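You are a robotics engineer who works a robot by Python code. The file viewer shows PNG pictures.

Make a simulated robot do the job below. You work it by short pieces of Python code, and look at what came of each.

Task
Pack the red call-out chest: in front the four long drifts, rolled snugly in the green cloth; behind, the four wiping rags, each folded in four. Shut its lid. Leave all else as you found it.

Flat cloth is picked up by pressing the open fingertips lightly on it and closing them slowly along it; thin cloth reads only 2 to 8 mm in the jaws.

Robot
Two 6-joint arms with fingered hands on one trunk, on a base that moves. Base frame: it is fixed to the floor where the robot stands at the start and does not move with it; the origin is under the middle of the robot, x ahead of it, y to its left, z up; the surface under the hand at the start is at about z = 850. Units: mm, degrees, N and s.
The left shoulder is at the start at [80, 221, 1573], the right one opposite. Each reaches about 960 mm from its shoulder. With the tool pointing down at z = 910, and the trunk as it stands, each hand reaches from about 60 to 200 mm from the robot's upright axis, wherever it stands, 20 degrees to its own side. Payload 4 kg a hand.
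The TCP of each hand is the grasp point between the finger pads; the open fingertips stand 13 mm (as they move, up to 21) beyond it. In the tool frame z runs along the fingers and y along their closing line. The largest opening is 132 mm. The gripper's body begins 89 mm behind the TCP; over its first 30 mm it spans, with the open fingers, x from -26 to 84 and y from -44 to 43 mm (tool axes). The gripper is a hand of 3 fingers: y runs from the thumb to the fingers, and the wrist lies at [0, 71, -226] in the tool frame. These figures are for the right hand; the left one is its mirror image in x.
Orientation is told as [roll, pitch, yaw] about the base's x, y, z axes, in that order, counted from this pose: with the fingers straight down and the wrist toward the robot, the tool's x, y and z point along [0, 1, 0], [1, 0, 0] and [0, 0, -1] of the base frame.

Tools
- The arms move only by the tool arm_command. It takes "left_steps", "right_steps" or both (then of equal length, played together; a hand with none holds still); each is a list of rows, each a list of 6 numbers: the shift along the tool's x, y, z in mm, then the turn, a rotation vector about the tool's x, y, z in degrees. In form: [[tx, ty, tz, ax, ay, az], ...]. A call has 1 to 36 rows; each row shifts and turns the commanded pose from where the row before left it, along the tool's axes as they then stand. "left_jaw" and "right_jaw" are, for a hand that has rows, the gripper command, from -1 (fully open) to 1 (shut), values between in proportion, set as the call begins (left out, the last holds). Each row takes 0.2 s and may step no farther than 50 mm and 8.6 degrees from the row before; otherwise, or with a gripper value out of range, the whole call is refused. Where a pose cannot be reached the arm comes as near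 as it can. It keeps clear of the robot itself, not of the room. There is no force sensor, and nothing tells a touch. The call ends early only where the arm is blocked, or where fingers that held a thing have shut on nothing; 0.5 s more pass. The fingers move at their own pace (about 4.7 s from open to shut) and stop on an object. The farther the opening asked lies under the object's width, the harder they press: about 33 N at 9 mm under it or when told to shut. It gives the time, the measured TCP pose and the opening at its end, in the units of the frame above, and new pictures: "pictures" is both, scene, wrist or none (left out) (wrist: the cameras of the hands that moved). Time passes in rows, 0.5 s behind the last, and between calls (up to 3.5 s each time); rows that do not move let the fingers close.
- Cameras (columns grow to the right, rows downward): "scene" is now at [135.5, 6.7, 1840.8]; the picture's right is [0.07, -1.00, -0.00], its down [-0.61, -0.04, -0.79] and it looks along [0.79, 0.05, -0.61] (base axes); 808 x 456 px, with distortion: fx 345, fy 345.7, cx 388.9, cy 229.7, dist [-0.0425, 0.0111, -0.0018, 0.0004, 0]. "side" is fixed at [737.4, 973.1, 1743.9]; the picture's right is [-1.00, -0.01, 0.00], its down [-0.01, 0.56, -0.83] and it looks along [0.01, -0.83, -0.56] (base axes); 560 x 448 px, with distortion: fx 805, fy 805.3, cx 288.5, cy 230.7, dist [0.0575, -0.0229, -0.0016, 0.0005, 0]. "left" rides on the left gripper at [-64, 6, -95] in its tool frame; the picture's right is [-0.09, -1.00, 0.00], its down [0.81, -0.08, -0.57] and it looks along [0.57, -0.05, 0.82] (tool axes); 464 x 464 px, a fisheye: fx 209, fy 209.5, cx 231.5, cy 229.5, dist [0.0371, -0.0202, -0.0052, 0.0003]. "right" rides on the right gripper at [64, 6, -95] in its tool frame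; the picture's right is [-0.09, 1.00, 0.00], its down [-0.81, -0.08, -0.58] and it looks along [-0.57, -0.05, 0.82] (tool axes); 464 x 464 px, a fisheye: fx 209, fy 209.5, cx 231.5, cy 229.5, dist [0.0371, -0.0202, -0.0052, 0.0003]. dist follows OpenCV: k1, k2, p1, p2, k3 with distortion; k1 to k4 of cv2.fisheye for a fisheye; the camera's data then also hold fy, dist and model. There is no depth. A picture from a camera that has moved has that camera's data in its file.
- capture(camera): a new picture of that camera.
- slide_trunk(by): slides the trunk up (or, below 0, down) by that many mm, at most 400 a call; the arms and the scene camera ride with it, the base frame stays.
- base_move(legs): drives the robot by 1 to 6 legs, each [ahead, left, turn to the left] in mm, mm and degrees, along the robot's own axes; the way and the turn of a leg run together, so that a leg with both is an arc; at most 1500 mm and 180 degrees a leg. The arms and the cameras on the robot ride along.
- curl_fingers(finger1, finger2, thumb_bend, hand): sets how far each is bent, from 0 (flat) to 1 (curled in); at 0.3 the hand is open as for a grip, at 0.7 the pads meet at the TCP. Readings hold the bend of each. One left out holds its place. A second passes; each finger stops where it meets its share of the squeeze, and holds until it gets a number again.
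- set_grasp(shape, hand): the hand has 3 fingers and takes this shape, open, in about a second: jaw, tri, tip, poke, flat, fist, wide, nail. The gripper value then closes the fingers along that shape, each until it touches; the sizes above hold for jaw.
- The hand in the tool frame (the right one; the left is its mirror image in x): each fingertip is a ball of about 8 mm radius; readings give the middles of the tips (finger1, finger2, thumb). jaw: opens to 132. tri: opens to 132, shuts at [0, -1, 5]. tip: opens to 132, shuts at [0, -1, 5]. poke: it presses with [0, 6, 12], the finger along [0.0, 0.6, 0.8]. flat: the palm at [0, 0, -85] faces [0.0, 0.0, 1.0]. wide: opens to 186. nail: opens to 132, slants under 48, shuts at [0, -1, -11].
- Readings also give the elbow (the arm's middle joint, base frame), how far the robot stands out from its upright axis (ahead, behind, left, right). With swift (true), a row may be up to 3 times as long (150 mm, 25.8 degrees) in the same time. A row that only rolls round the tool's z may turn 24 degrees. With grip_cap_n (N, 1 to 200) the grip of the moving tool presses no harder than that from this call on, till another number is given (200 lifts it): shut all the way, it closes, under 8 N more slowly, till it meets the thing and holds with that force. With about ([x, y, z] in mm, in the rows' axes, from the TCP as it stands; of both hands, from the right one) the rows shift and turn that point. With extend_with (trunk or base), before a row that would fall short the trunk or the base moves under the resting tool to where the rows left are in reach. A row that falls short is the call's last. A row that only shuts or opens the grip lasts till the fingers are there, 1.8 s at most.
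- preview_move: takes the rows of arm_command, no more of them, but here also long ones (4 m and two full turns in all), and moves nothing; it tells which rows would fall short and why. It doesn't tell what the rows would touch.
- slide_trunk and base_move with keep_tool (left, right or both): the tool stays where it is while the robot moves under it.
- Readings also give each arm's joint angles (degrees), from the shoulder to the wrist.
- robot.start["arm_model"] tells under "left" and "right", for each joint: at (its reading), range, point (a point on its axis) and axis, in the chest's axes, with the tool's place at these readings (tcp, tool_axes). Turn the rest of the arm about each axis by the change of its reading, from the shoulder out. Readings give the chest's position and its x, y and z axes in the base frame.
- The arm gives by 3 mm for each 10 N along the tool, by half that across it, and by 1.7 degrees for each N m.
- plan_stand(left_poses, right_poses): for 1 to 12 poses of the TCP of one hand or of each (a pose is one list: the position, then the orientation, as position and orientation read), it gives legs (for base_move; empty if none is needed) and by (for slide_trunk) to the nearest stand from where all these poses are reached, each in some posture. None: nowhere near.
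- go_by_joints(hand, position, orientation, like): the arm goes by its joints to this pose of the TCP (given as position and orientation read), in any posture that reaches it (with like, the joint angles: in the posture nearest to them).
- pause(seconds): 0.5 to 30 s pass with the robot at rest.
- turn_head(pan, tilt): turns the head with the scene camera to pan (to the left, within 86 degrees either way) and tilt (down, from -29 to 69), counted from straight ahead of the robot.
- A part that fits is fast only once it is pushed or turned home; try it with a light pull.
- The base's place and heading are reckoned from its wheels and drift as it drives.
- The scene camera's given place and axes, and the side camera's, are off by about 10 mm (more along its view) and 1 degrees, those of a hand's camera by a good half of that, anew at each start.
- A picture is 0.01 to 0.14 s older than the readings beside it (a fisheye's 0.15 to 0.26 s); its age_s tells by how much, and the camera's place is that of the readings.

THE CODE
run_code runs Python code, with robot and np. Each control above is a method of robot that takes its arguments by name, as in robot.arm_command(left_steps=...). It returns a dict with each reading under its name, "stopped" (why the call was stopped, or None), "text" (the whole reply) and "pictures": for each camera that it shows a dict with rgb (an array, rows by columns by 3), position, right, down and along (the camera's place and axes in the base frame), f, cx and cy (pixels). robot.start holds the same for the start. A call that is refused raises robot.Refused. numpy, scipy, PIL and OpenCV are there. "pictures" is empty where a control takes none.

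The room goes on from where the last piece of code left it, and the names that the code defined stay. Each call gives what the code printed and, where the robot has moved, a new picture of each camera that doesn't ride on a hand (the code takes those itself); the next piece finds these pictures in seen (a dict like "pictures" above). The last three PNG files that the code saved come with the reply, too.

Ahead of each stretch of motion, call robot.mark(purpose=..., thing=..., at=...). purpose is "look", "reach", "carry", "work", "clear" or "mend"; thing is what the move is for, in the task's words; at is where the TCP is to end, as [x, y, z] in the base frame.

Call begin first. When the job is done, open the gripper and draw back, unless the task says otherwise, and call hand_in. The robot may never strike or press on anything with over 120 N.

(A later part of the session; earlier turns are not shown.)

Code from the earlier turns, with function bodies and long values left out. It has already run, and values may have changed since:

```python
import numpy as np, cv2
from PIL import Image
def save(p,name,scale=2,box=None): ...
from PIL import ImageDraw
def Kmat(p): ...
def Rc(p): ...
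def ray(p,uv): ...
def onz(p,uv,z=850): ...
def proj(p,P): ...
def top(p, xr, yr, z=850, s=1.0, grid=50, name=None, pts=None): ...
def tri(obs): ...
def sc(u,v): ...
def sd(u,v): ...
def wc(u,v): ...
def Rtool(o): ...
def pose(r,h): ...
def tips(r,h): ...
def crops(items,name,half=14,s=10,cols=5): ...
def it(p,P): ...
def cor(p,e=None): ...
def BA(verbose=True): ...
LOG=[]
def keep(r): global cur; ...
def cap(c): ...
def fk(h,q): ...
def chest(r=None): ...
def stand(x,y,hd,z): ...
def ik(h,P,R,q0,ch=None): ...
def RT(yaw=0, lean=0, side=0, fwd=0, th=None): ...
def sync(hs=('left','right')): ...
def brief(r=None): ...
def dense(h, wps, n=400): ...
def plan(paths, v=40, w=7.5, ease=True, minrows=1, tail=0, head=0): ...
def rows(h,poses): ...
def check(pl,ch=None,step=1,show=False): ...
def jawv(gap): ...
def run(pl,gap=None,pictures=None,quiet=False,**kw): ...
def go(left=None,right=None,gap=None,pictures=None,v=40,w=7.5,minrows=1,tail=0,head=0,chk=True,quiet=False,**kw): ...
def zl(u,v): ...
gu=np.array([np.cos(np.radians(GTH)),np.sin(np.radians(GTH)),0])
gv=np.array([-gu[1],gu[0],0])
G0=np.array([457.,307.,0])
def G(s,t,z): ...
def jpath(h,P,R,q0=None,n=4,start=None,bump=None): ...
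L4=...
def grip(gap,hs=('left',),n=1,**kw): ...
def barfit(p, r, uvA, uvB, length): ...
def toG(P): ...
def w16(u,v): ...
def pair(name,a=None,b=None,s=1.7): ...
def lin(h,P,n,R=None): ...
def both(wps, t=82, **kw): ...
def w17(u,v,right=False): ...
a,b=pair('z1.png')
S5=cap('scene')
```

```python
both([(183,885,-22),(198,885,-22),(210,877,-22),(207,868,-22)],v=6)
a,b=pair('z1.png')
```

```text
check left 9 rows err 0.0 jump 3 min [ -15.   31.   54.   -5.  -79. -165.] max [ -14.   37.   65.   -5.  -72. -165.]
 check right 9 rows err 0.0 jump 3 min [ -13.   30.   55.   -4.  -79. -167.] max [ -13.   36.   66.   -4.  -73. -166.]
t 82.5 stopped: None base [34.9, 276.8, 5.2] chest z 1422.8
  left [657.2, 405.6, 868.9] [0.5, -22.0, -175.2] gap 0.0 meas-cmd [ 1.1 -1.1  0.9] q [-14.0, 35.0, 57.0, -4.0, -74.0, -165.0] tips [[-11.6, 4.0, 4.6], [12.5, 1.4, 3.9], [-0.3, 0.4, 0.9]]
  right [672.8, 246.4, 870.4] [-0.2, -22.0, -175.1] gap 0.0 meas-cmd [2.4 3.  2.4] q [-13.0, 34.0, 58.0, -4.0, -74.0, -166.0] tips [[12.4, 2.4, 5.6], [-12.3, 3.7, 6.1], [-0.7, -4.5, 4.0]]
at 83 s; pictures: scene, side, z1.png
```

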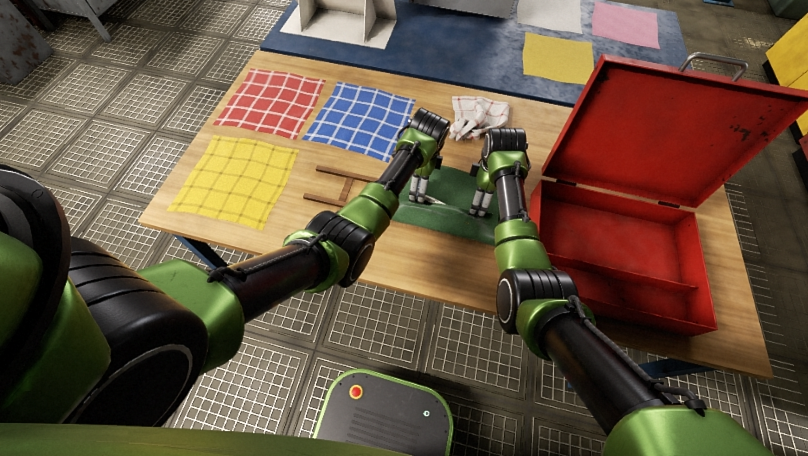

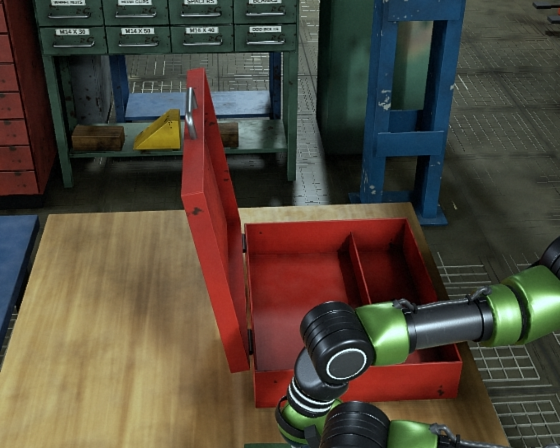

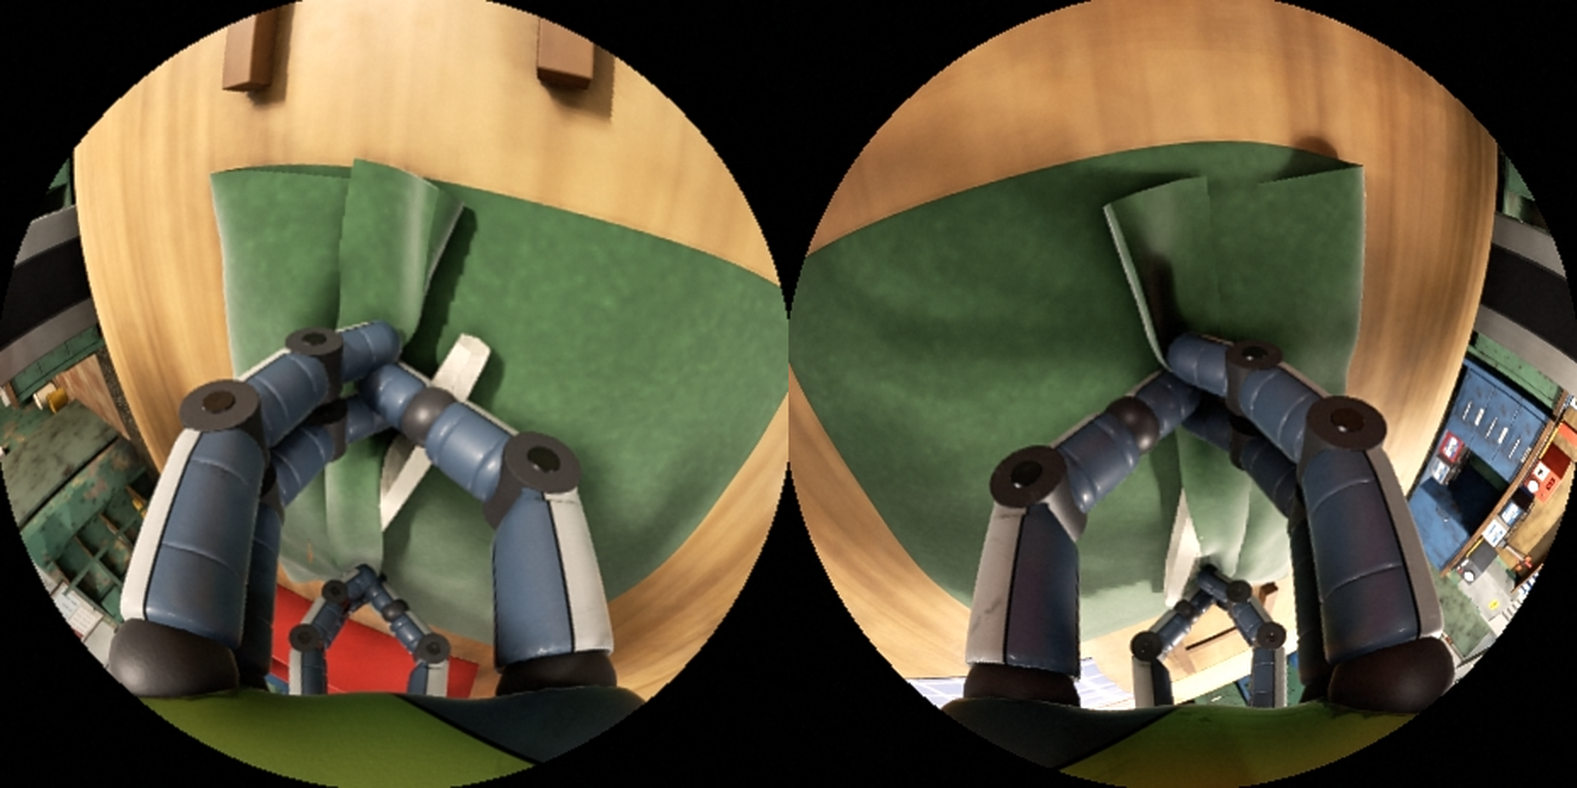

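```python
print('white L',toG(onz(cor(a),[w17(474,342),w17(400,490)],861)).round(1),'from R',toG(onz(cor(b),[w17(1172,597,1)],861)).round(1))
print('rear L',toG(onz(cor(a),[w17(212,175),w17(232,350)],858)).round(1),'rear R',toG(onz(cor(b),[w17(1363,167,1),w17(1352,360,1)],858)).round(1))
S5=cap('scene'); save(S5,'z2.png',7,(370,130,530,270))
top(cor(a),(520,740),(180,500),862,3.2,20,'z3.png')
```

```text
white L [[229.9  99.2 861. ]
 [214.5  22.4 861. ]] from R [[229.6  91.  861. ]]
rear L [[123.8 142.8 858. ]
 [125.7  65.5 858. ]] rear R [[ 123.  -145.4  858. ]
 [ 117.5  -56.5  858. ]]
at 83 s; pictures: z2.png, z3.png
```

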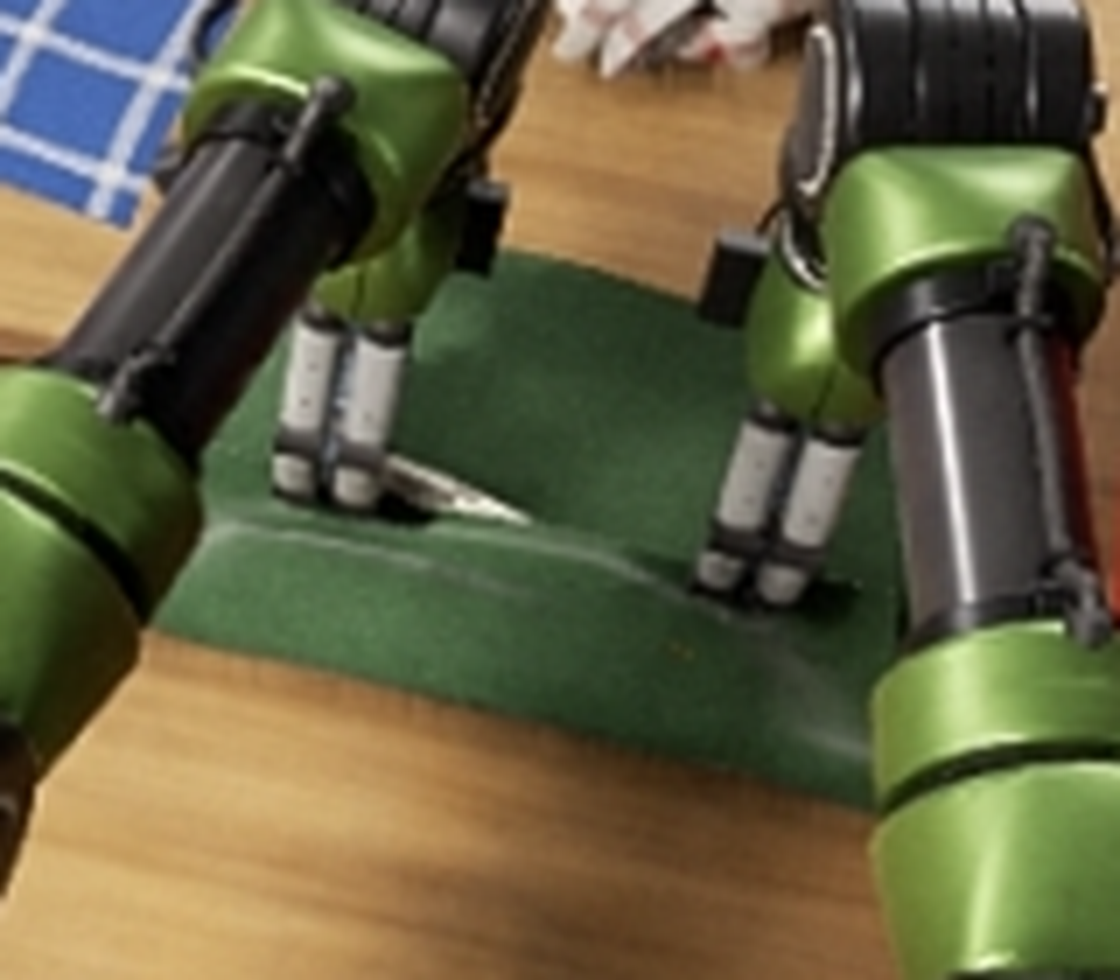

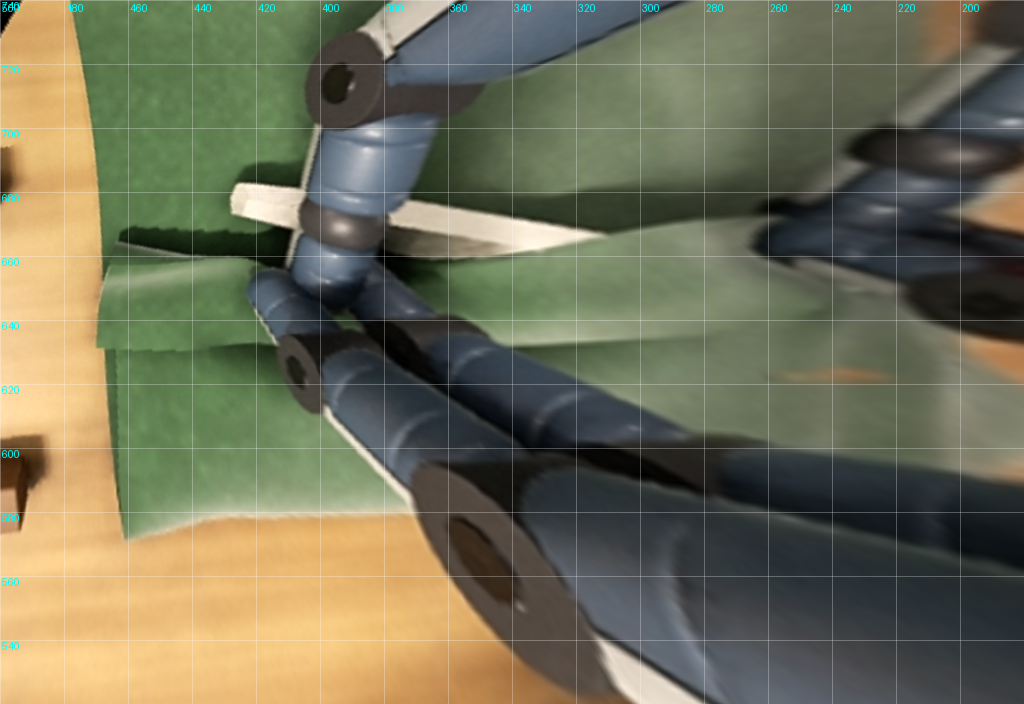

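```python
robot.mark(purpose='mend',thing='white drift under the green cloth',at=G(206,82,868).tolist())
def W2(s,t,z,l,h): return (G(s,t,z),RT(-180 if h=='left' else 180,l,th=5))
go(left=[W2(207,82,892,-22,'left'),W2(232,80,902,-20,'left'),W2(258,78,892,-18,'left'),W2(262,78,868,-18,'left')],
   right=[W2(207,-82,890,-22,'right'),W2(218,-82,897,-20,'right'),W2(232,-82,888,-18,'right'),W2(234,-82,868,-18,'right')],v=10)
a,b=pair('z1.png')
```

```text
check left 12 rows err 0.0 jump 4 min [ -14.   35.   36.   -6.  -77. -165.] max [ -14.   46.   59.   -4.  -61. -164.]
 check right 12 rows err 0.0 jump 2 min [ -13.   34.   52.   -5.  -77. -167.] max [ -13.   37.   61.   -4.  -68. -166.]
t 85.6 stopped: None base [34.8, 276.8, 5.2] chest z 1422.9
  left [712.0, 407.7, 867.4] [0.2, -17.9, -175.1] gap 0.0 meas-cmd [ 0.8  0.2 -0.6] q [-14.0, 44.0, 39.0, -6.0, -62.0, -164.0] tips [[-12.4, 5.3, 4.3], [11.7, -2.0, 1.6], [-1.0, 2.6, 1.0]]
  right [698.2, 247.3, 867.9] [0.1, -18.0, -175.0] gap 0.0 meas-cmd [ 0.9  1.6 -0.1] q [-13.0, 36.0, 54.0, -5.0, -69.0, -166.0] tips [[12.4, 2.4, 5.6], [-12.3, 3.7, 6.1], [-0.7, -4.5, 4.0]]
at 86 s; pictures: scene, side, z1.png
```

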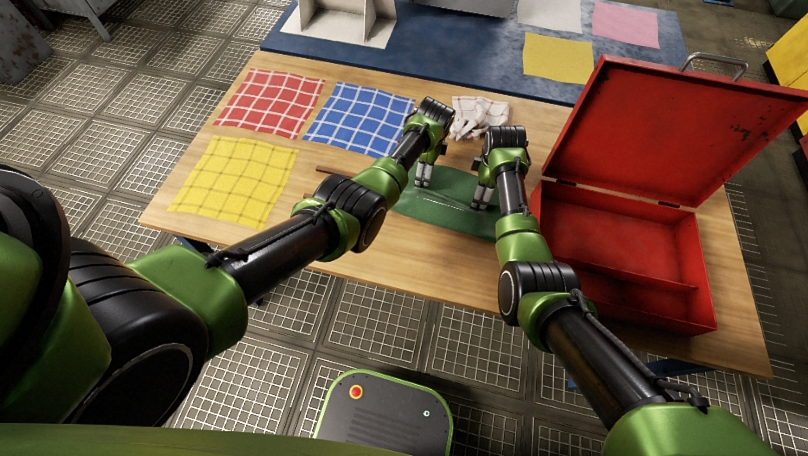

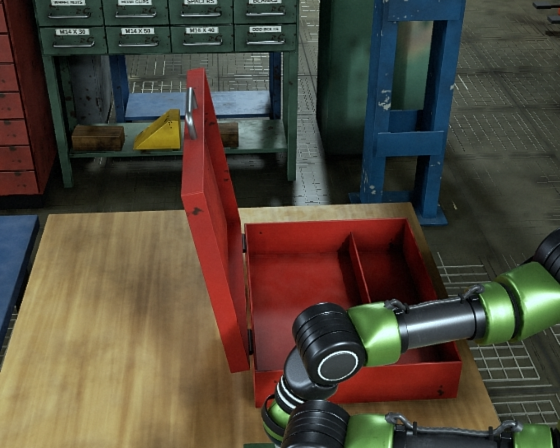

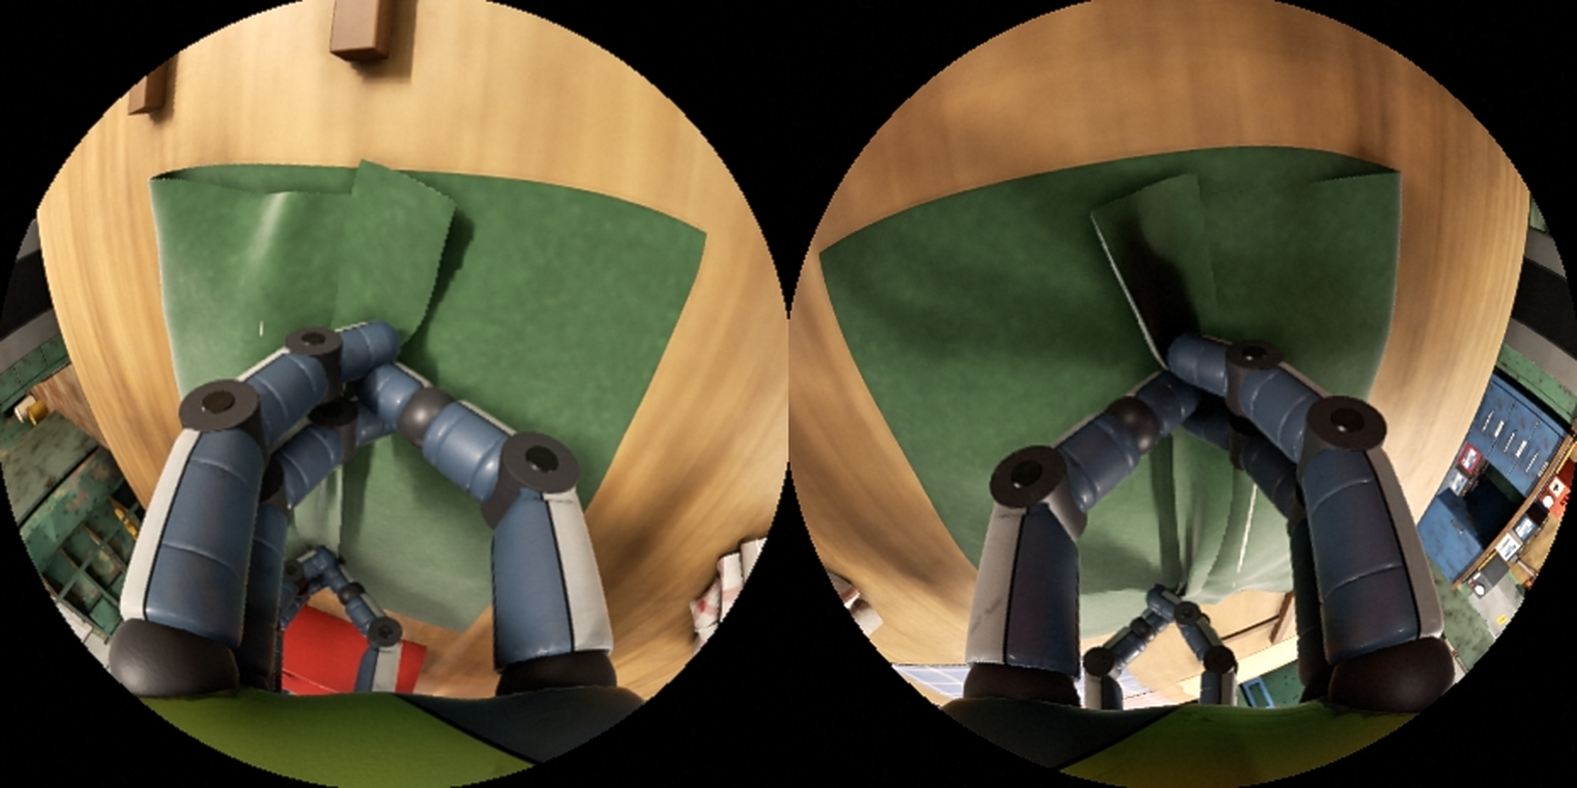

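```python
print('white top L',toG(onz(cor(a),[w17(261,328)],870)).round(1),'from R',toG(onz(cor(b),[w17(1240,570,1),w17(1255,487,1)],870)).round(1))
print('rear L',toG(onz(cor(a),[w17(151,181),w17(172,360)],858)).round(1),'rear R',toG(onz(cor(b),[w17(1400,173,1),w17(1385,350,1)],858)).round(1))
go(left=[W2(235,80,868,-20,'left'),W2(209,82,868,-22,'left')],
   right=[W2(226,-82,868,-20,'right'),W2(209,-82,868,-22,'right')],v=7)
a,b=pair('z1.png')
S5=cap('scene'); save(S5,'z2.png',7,(370,130,530,270))
```

```text
white top L [[216.5  89.3 870. ]] from R [[212.   58.5 870. ]
 [207.4 -20.3 870. ]]
rear L [[149.  141.3 858. ]
 [143.3  52.3 858. ]] rear R [[ 136.8 -146.7  858. ]
 [ 131.7  -65.7  858. ]]
 check left 9 rows err 0.0 jump 3 min [ -14.   36.   37.   -6.  -72. -165.] max [ -14.   45.   54.   -5.  -62. -164.]
 check right 9 rows err 0.0 jump 2 min [ -13.   35.   52.   -5.  -73. -166.] max [ -13.   37.   56.   -4.  -68. -166.]
t 87.9 stopped: None base [34.8, 276.8, 5.2] chest z 1422.9
  left [658.8, 406.6, 868.3] [0.0, -22.1, -174.9] gap 0.0 meas-cmd [ 0.7 -0.3  0.3] q [-14.0, 35.0, 56.0, -5.0, -74.0, -165.0] tips [[-12.4, 5.3, 4.3], [11.7, -2.0, 1.6], [-1.0, 2.6, 1.0]]
  right [673.5, 245.6, 867.8] [-0.2, -21.9, -174.9] gap 0.0 meas-cmd [ 1.1  2.1 -0.2] q [-13.0, 34.0, 57.0, -4.0, -74.0, -166.0] tips [[12.4, 2.4, 5.6], [-12.3, 3.7, 6.1], [-0.7, -4.5, 4.0]]
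at 88 s; pictures: scene, side, z1.png, z2.png
```

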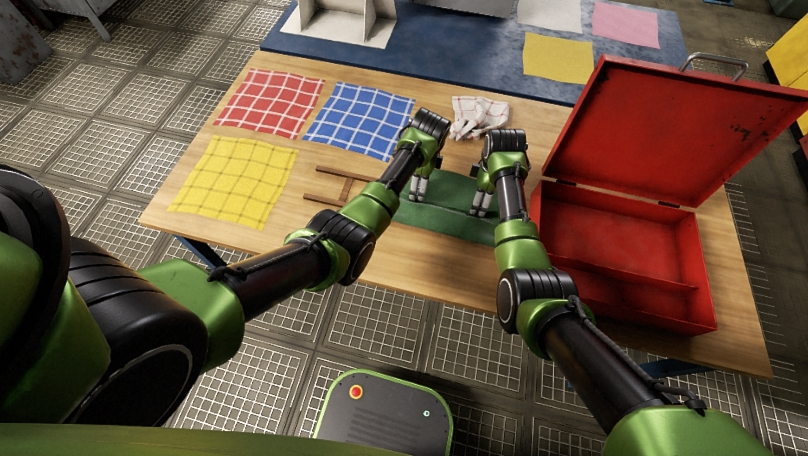

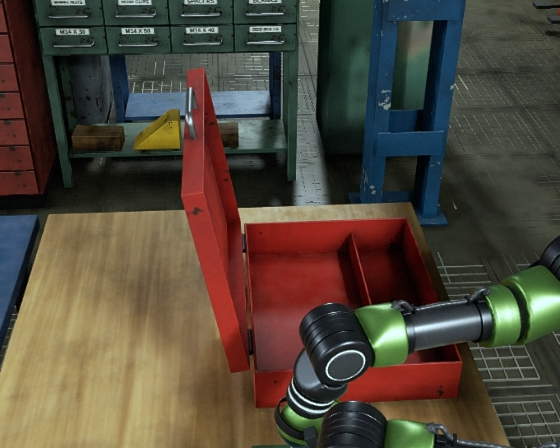

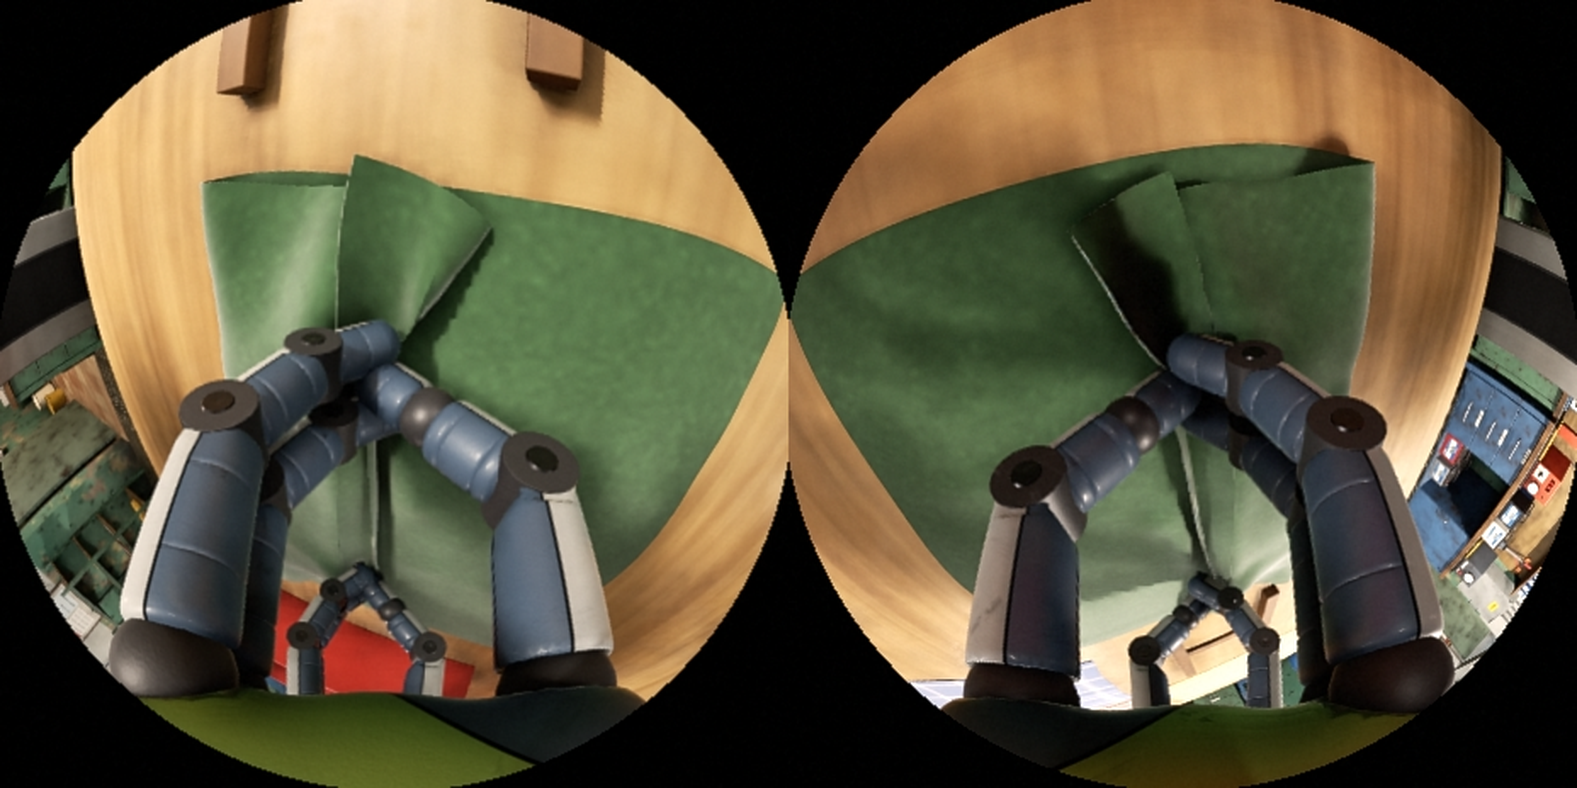

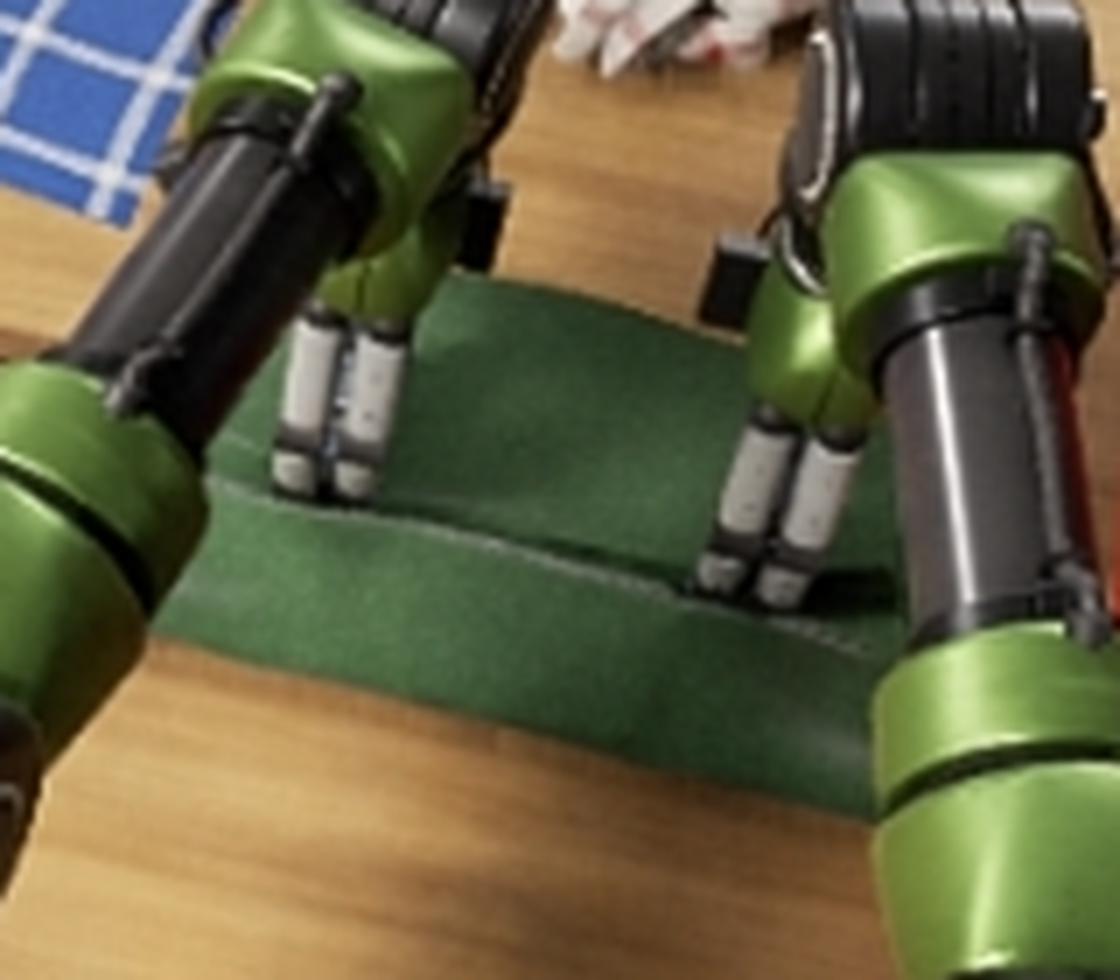

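```python
robot.mark(purpose='clear',thing='green cloth, near edge',at=G(280,82,905).tolist())
both([(216,869,-22),(224,872,-21)],v=4,gap=18,tail=1,quiet=True)
robot.mark(purpose='reach',thing='green cloth, far edge',at=G(300,82,905).tolist())
both([(232,895,-16),(300,905,0)],v=25)
a,b=pair('z1.png')
S5=cap('scene'); save(S5,'z2.png',7,(370,130,530,270))
def topG(p,sr,tr,z=852,s=2.5,grid=20,name=None,pts=None,frame=None):
    O,u,v=(G0,gu,gv) if frame is None else frame
    H=int((sr[1]-sr[0])*s); Wd=int((tr[1]-tr[0])*s)
    X=sr[1]-(np.arange(H)+.5)/s; Y=tr[1]-(np.arange(Wd)+.5)/s
    XX,YY=np.meshgrid(X,Y,indexing='ij')
    P=O+XX.reshape(-1,1)*u+YY.reshape(-1,1)*v+[0,0,z]
    uv=proj(cor(p),P).astype(np.float32)
    I=Image.fromarray(cv2.remap(np.ascontiguousarray(p['rgb']),uv[:,0].reshape(H,Wd),uv[:,1].reshape(H,Wd),cv2.INTER_CUBIC))
    d=ImageDraw.Draw(I,'RGBA')
    for x in range(int(np.ceil(sr[0]/grid))*grid,int(sr[1])+1,grid):
        y_=(sr[1]-x)*s; d.line([(0,y_),(Wd,y_)],fill=(255,255,255,60)); d.text((2,y_),str(x),fill=(0,255,255,255))
    for y in range(int(np.ceil(tr[0]/grid))*grid,int(tr[1])+1,grid):
        x_=(tr[1]-y)*s; d.line([(x_,0),(x_,H)],fill=(255,255,255,60)); d.text((x_+2,2),str(y),fill=(0,255,255,255))
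    for q in (pts or []):
        x_=(tr[1]-q[1])*s; y_=(sr[1]-q[0])*s; d.ellipse([x_-3,y_-3,x_+3,y_+3],outline=(255,0,255,255))
    if name: I.save(name)
    return I
def side_by_side(ims,name):
    O=Image.new('RGB',(sum(i.width for i in ims),max(i.height for i in ims))); x=0
    for i in ims: O.paste(i,(x,0)); x+=i.width
    O.save(name)
side_by_side([topG(a,(90,380),(-40,180),853,3),topG(b,(90,380),(-180,40),853,3)],'z3.png')
```

```text
check left 6 rows err 0.0 jump 3 min [ -14.   36.   51.   -5.  -72. -165.] max [ -14.   38.   53.   -5.  -71. -165.]
 check right 6 rows err 0.0 jump 2 min [ -13.   35.   52.   -4.  -73. -167.] max [ -13.   37.   55.   -4.  -71. -166.]
 check left 5 rows err 0.0 jump 6 min [ -15.   34.   56.  -11.  -72. -165.] max [ -14.   36.   63.   -5.  -56. -163.]
 check right 5 rows err 0.0 jump 6 min [ -13.   33.   58.  -10.  -72. -167.] max [ -13.   36.   65.   -5.  -56. -164.]
t 91.3 stopped: None base [34.8, 276.8, 5.2] chest z 1422.9
  left [749.2, 415.1, 905.2] [0.1, -0.1, -175.0] gap 17.2 meas-cmd [0.5 0.3 0.2] q [-14.0, 35.0, 60.0, -11.0, -57.0, -163.0] tips [[-12.6, 16.1, 5.3], [12.4, 17.5, 4.5], [0.2, -17.9, 4.0]]
  right [763.7, 252.9, 904.9] [0.0, 0.0, -174.9] gap 18.1 meas-cmd [ 0.7  1.4 -0.1] q [-13.0, 34.0, 62.0, -10.0, -57.0, -164.0] tips [[12.7, 17.0, 5.7], [-12.6, 17.1, 6.6], [-0.4, -17.9, 3.7]]
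at 91 s; pictures: scene, side, z1.png, z2.png, z3.png
```

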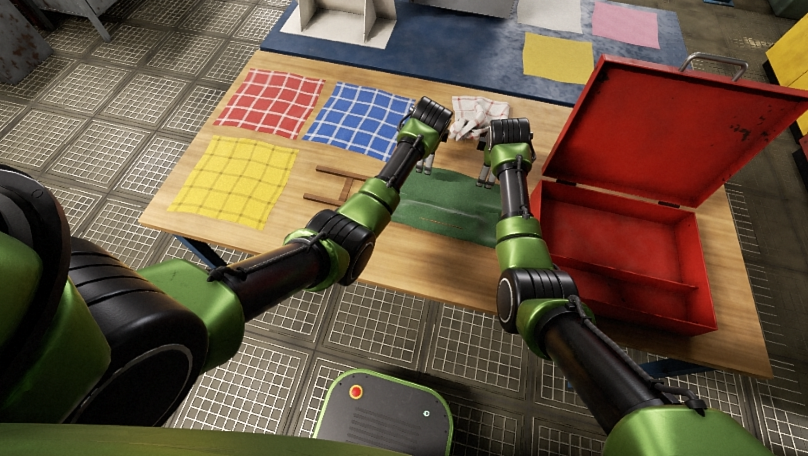

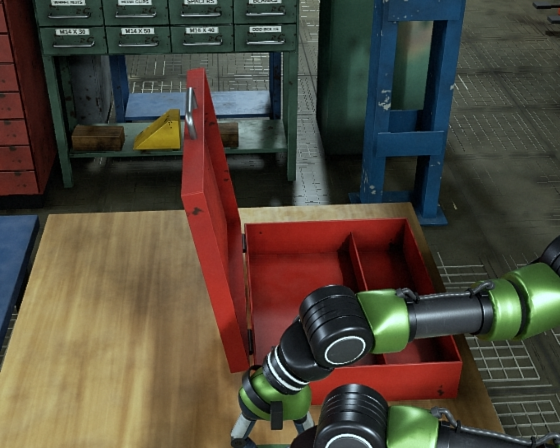

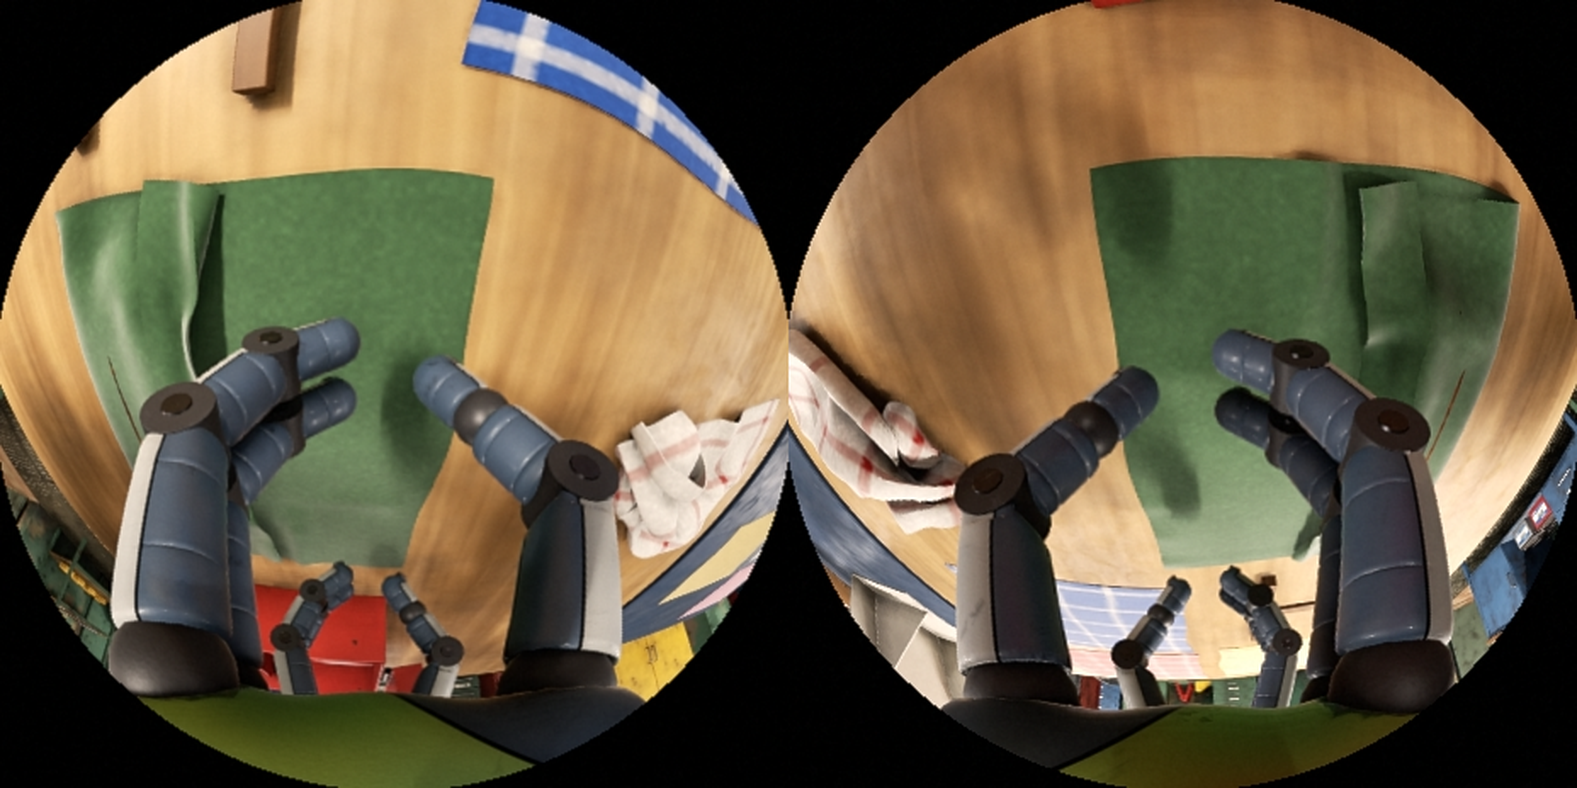

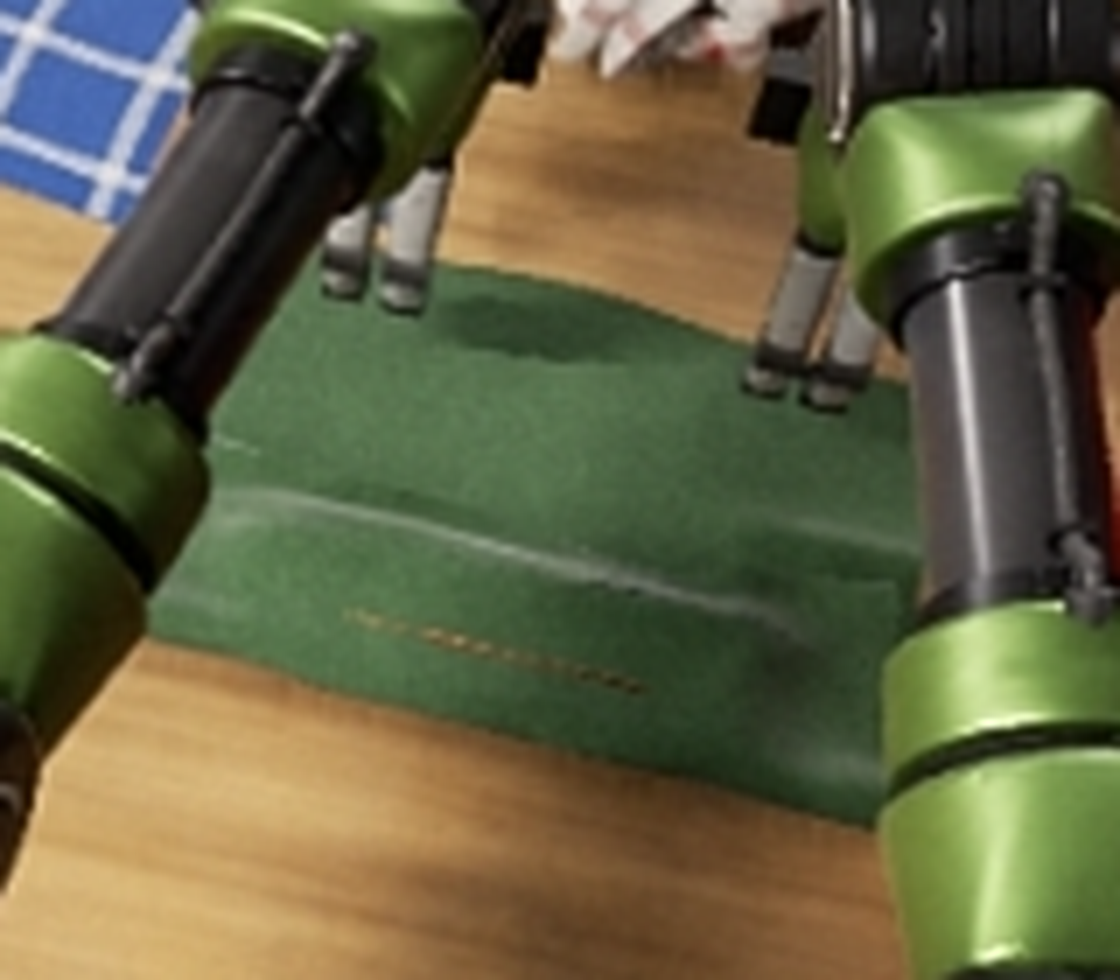

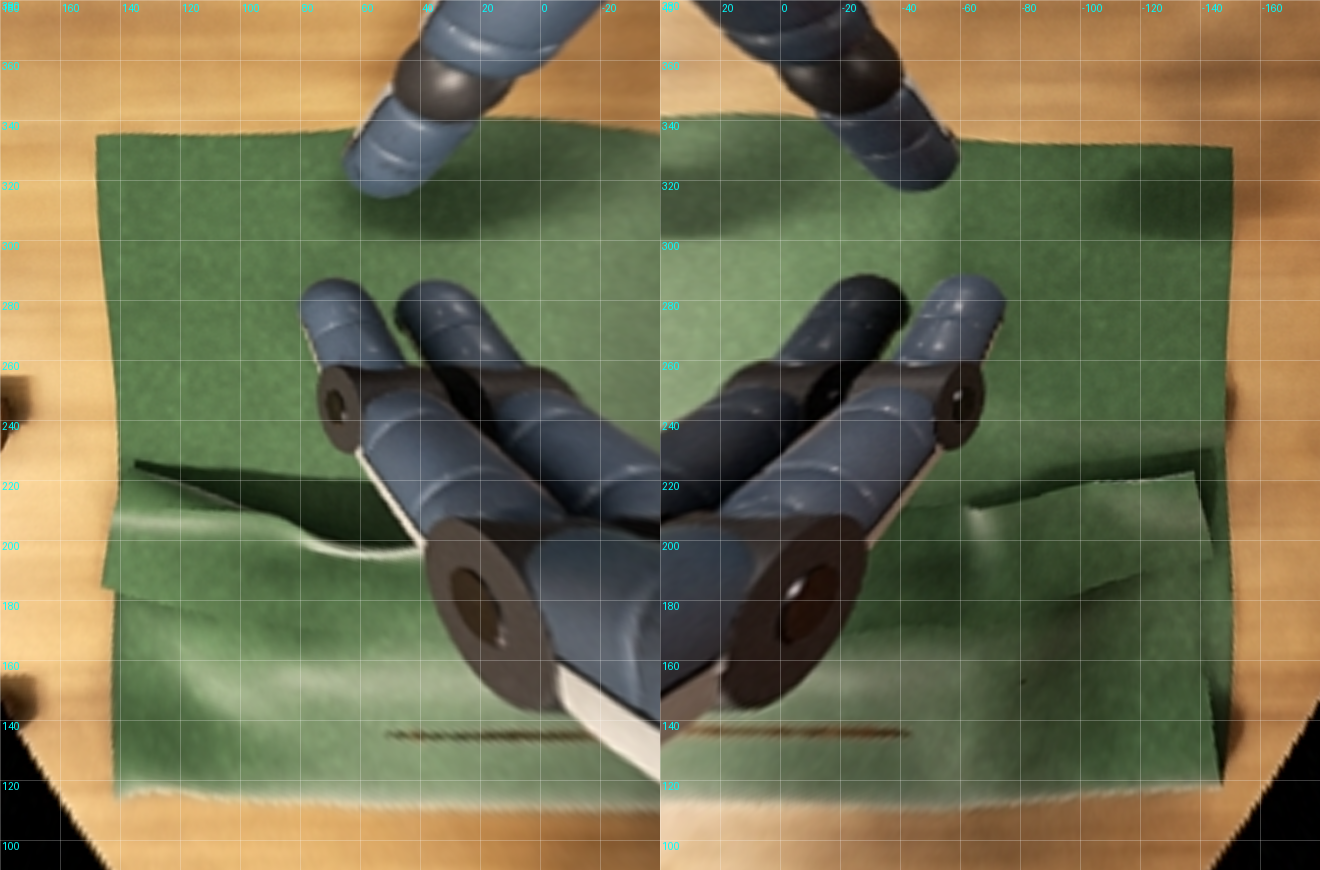

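```python
robot.mark(purpose='reach',thing='drifts in the green cloth',at=G(163,5,866).tolist())
go(left=[W2(240,45,925,0,'left'),W2(175,8,915,1,'left'),W2(164,5,895,1,'left')],
   right=[W2(298,-105,915,0,'right'),W2(296,-120,920,0,'right'),W2(295,-125,920,0,'right')],gap={'left':92},v=14,quiet=True)
go(left=[W2(164,5,866.5,1,'left')],v=10)
a,b=pair('z1.png')
```

```text
check left 14 rows err 0.0 jump 4 min [ -27.   17.   61.  -19.  -69. -163.] max [ -15.   35.   87.  -11.  -57. -151.]
 check right 14 rows err 0.0 jump 1 min [ -13.   33.   61.  -10.  -60. -170.] max [  -9.   35.   67.   -7.  -56. -165.]
 check left 4 rows err 0.0 jump 2 min [ -27.   17.   82.  -20.  -66. -151.] max [ -27.   17.   85.  -19.  -62. -150.]
t 96.0 stopped: None base [34.8, 276.8, 5.2] chest z 1422.9
  left [620.0, 326.4, 866.9] [-0.2, 0.9, -175.0] gap 90.3 meas-cmd [0.1 0.1 0.4] q [-28.0, 16.0, 83.0, -20.0, -63.0, -150.0] tips [[-11.7, 53.9, 4.9], [12.0, 53.5, 5.9], [-0.1, -54.8, 3.6]]
  right [762.6, 209.4, 919.8] [0.0, 0.0, -174.9] gap 18.1 meas-cmd [ 0.8  1.2 -0.2] q [-9.0, 32.0, 68.0, -7.0, -60.0, -170.0] tips [[12.7, 17.0, 5.7], [-12.6, 17.1, 6.6], [-0.4, -17.9, 3.7]]
at 96 s; pictures: scene, side, z1.png
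```

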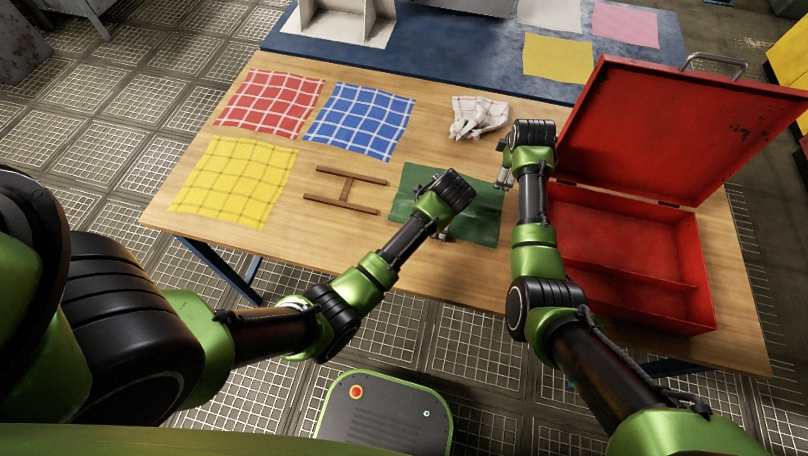

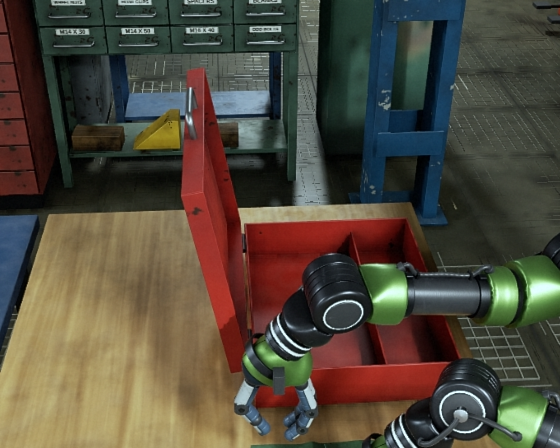

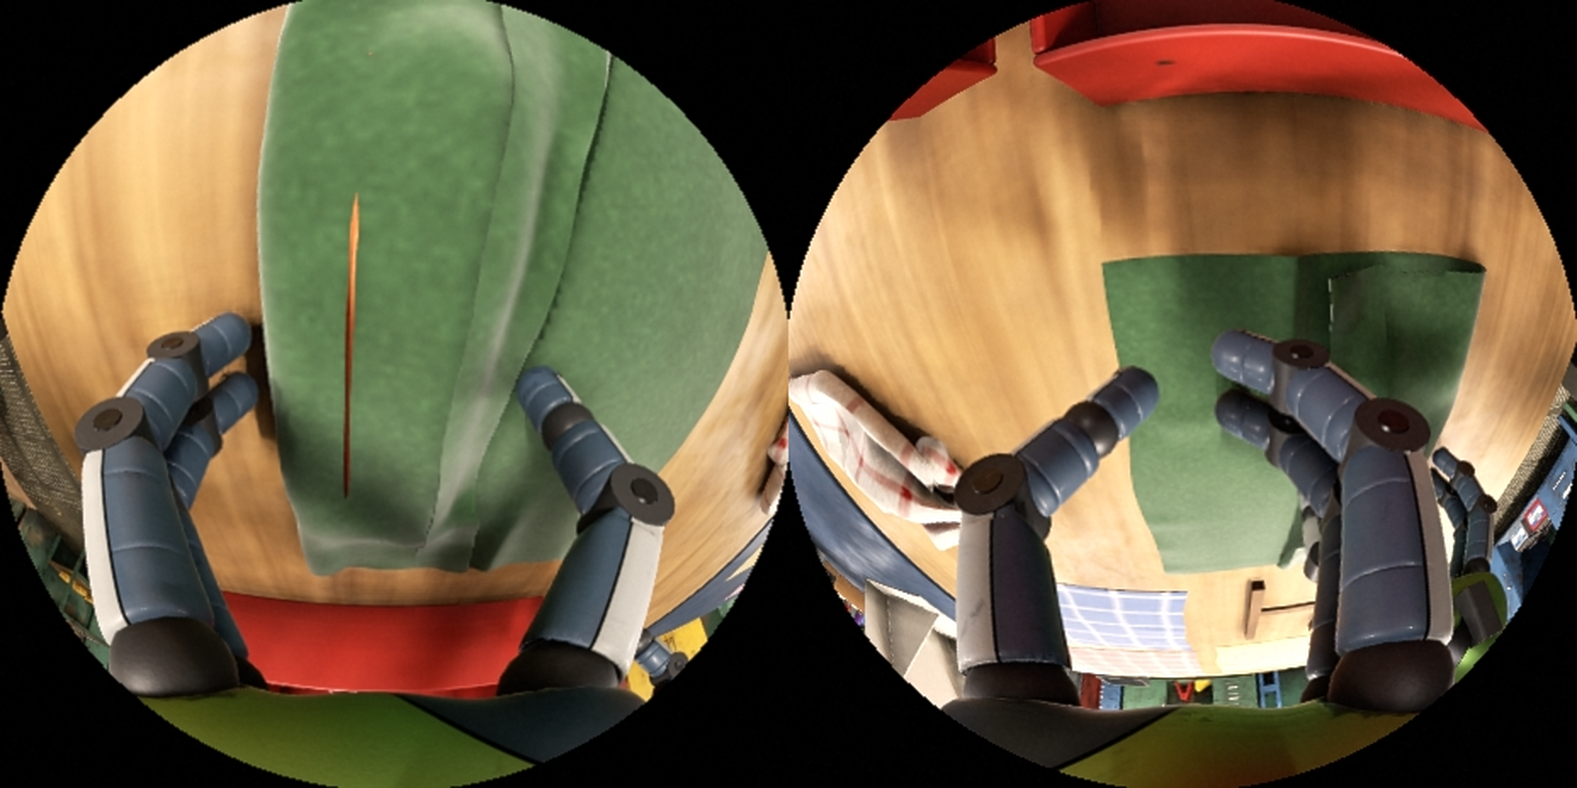

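```python
robot.mark(purpose='work',thing='drifts in the green cloth',at=G(155,5,878).tolist())
grip(46,n=5,grip_cap_n=12)
a,b=pair('z1.png')
```

```text
t 97.9 stopped: None base [34.8, 276.8, 5.2] chest z 1422.9
  left [620.9, 326.5, 868.8] [-0.2, 1.0, -175.0] gap 61.9 meas-cmd [1.  0.2 2.3] q [-27.0, 17.0, 83.0, -20.0, -63.0, -150.0] tips [[-11.4, 40.6, 5.5], [12.7, 39.5, 5.4], [-0.6, -38.7, 3.9]]
  right [762.5, 209.5, 919.7] [0.0, 0.0, -174.9] gap 18.1 meas-cmd [ 0.7  1.3 -0.3] q [-9.0, 32.0, 68.0, -7.0, -60.0, -170.0] tips [[12.7, 17.0, 5.7], [-12.6, 17.1, 6.6], [-0.4, -17.9, 3.7]]
at 98 s; pictures: scene, side, z1.png
```

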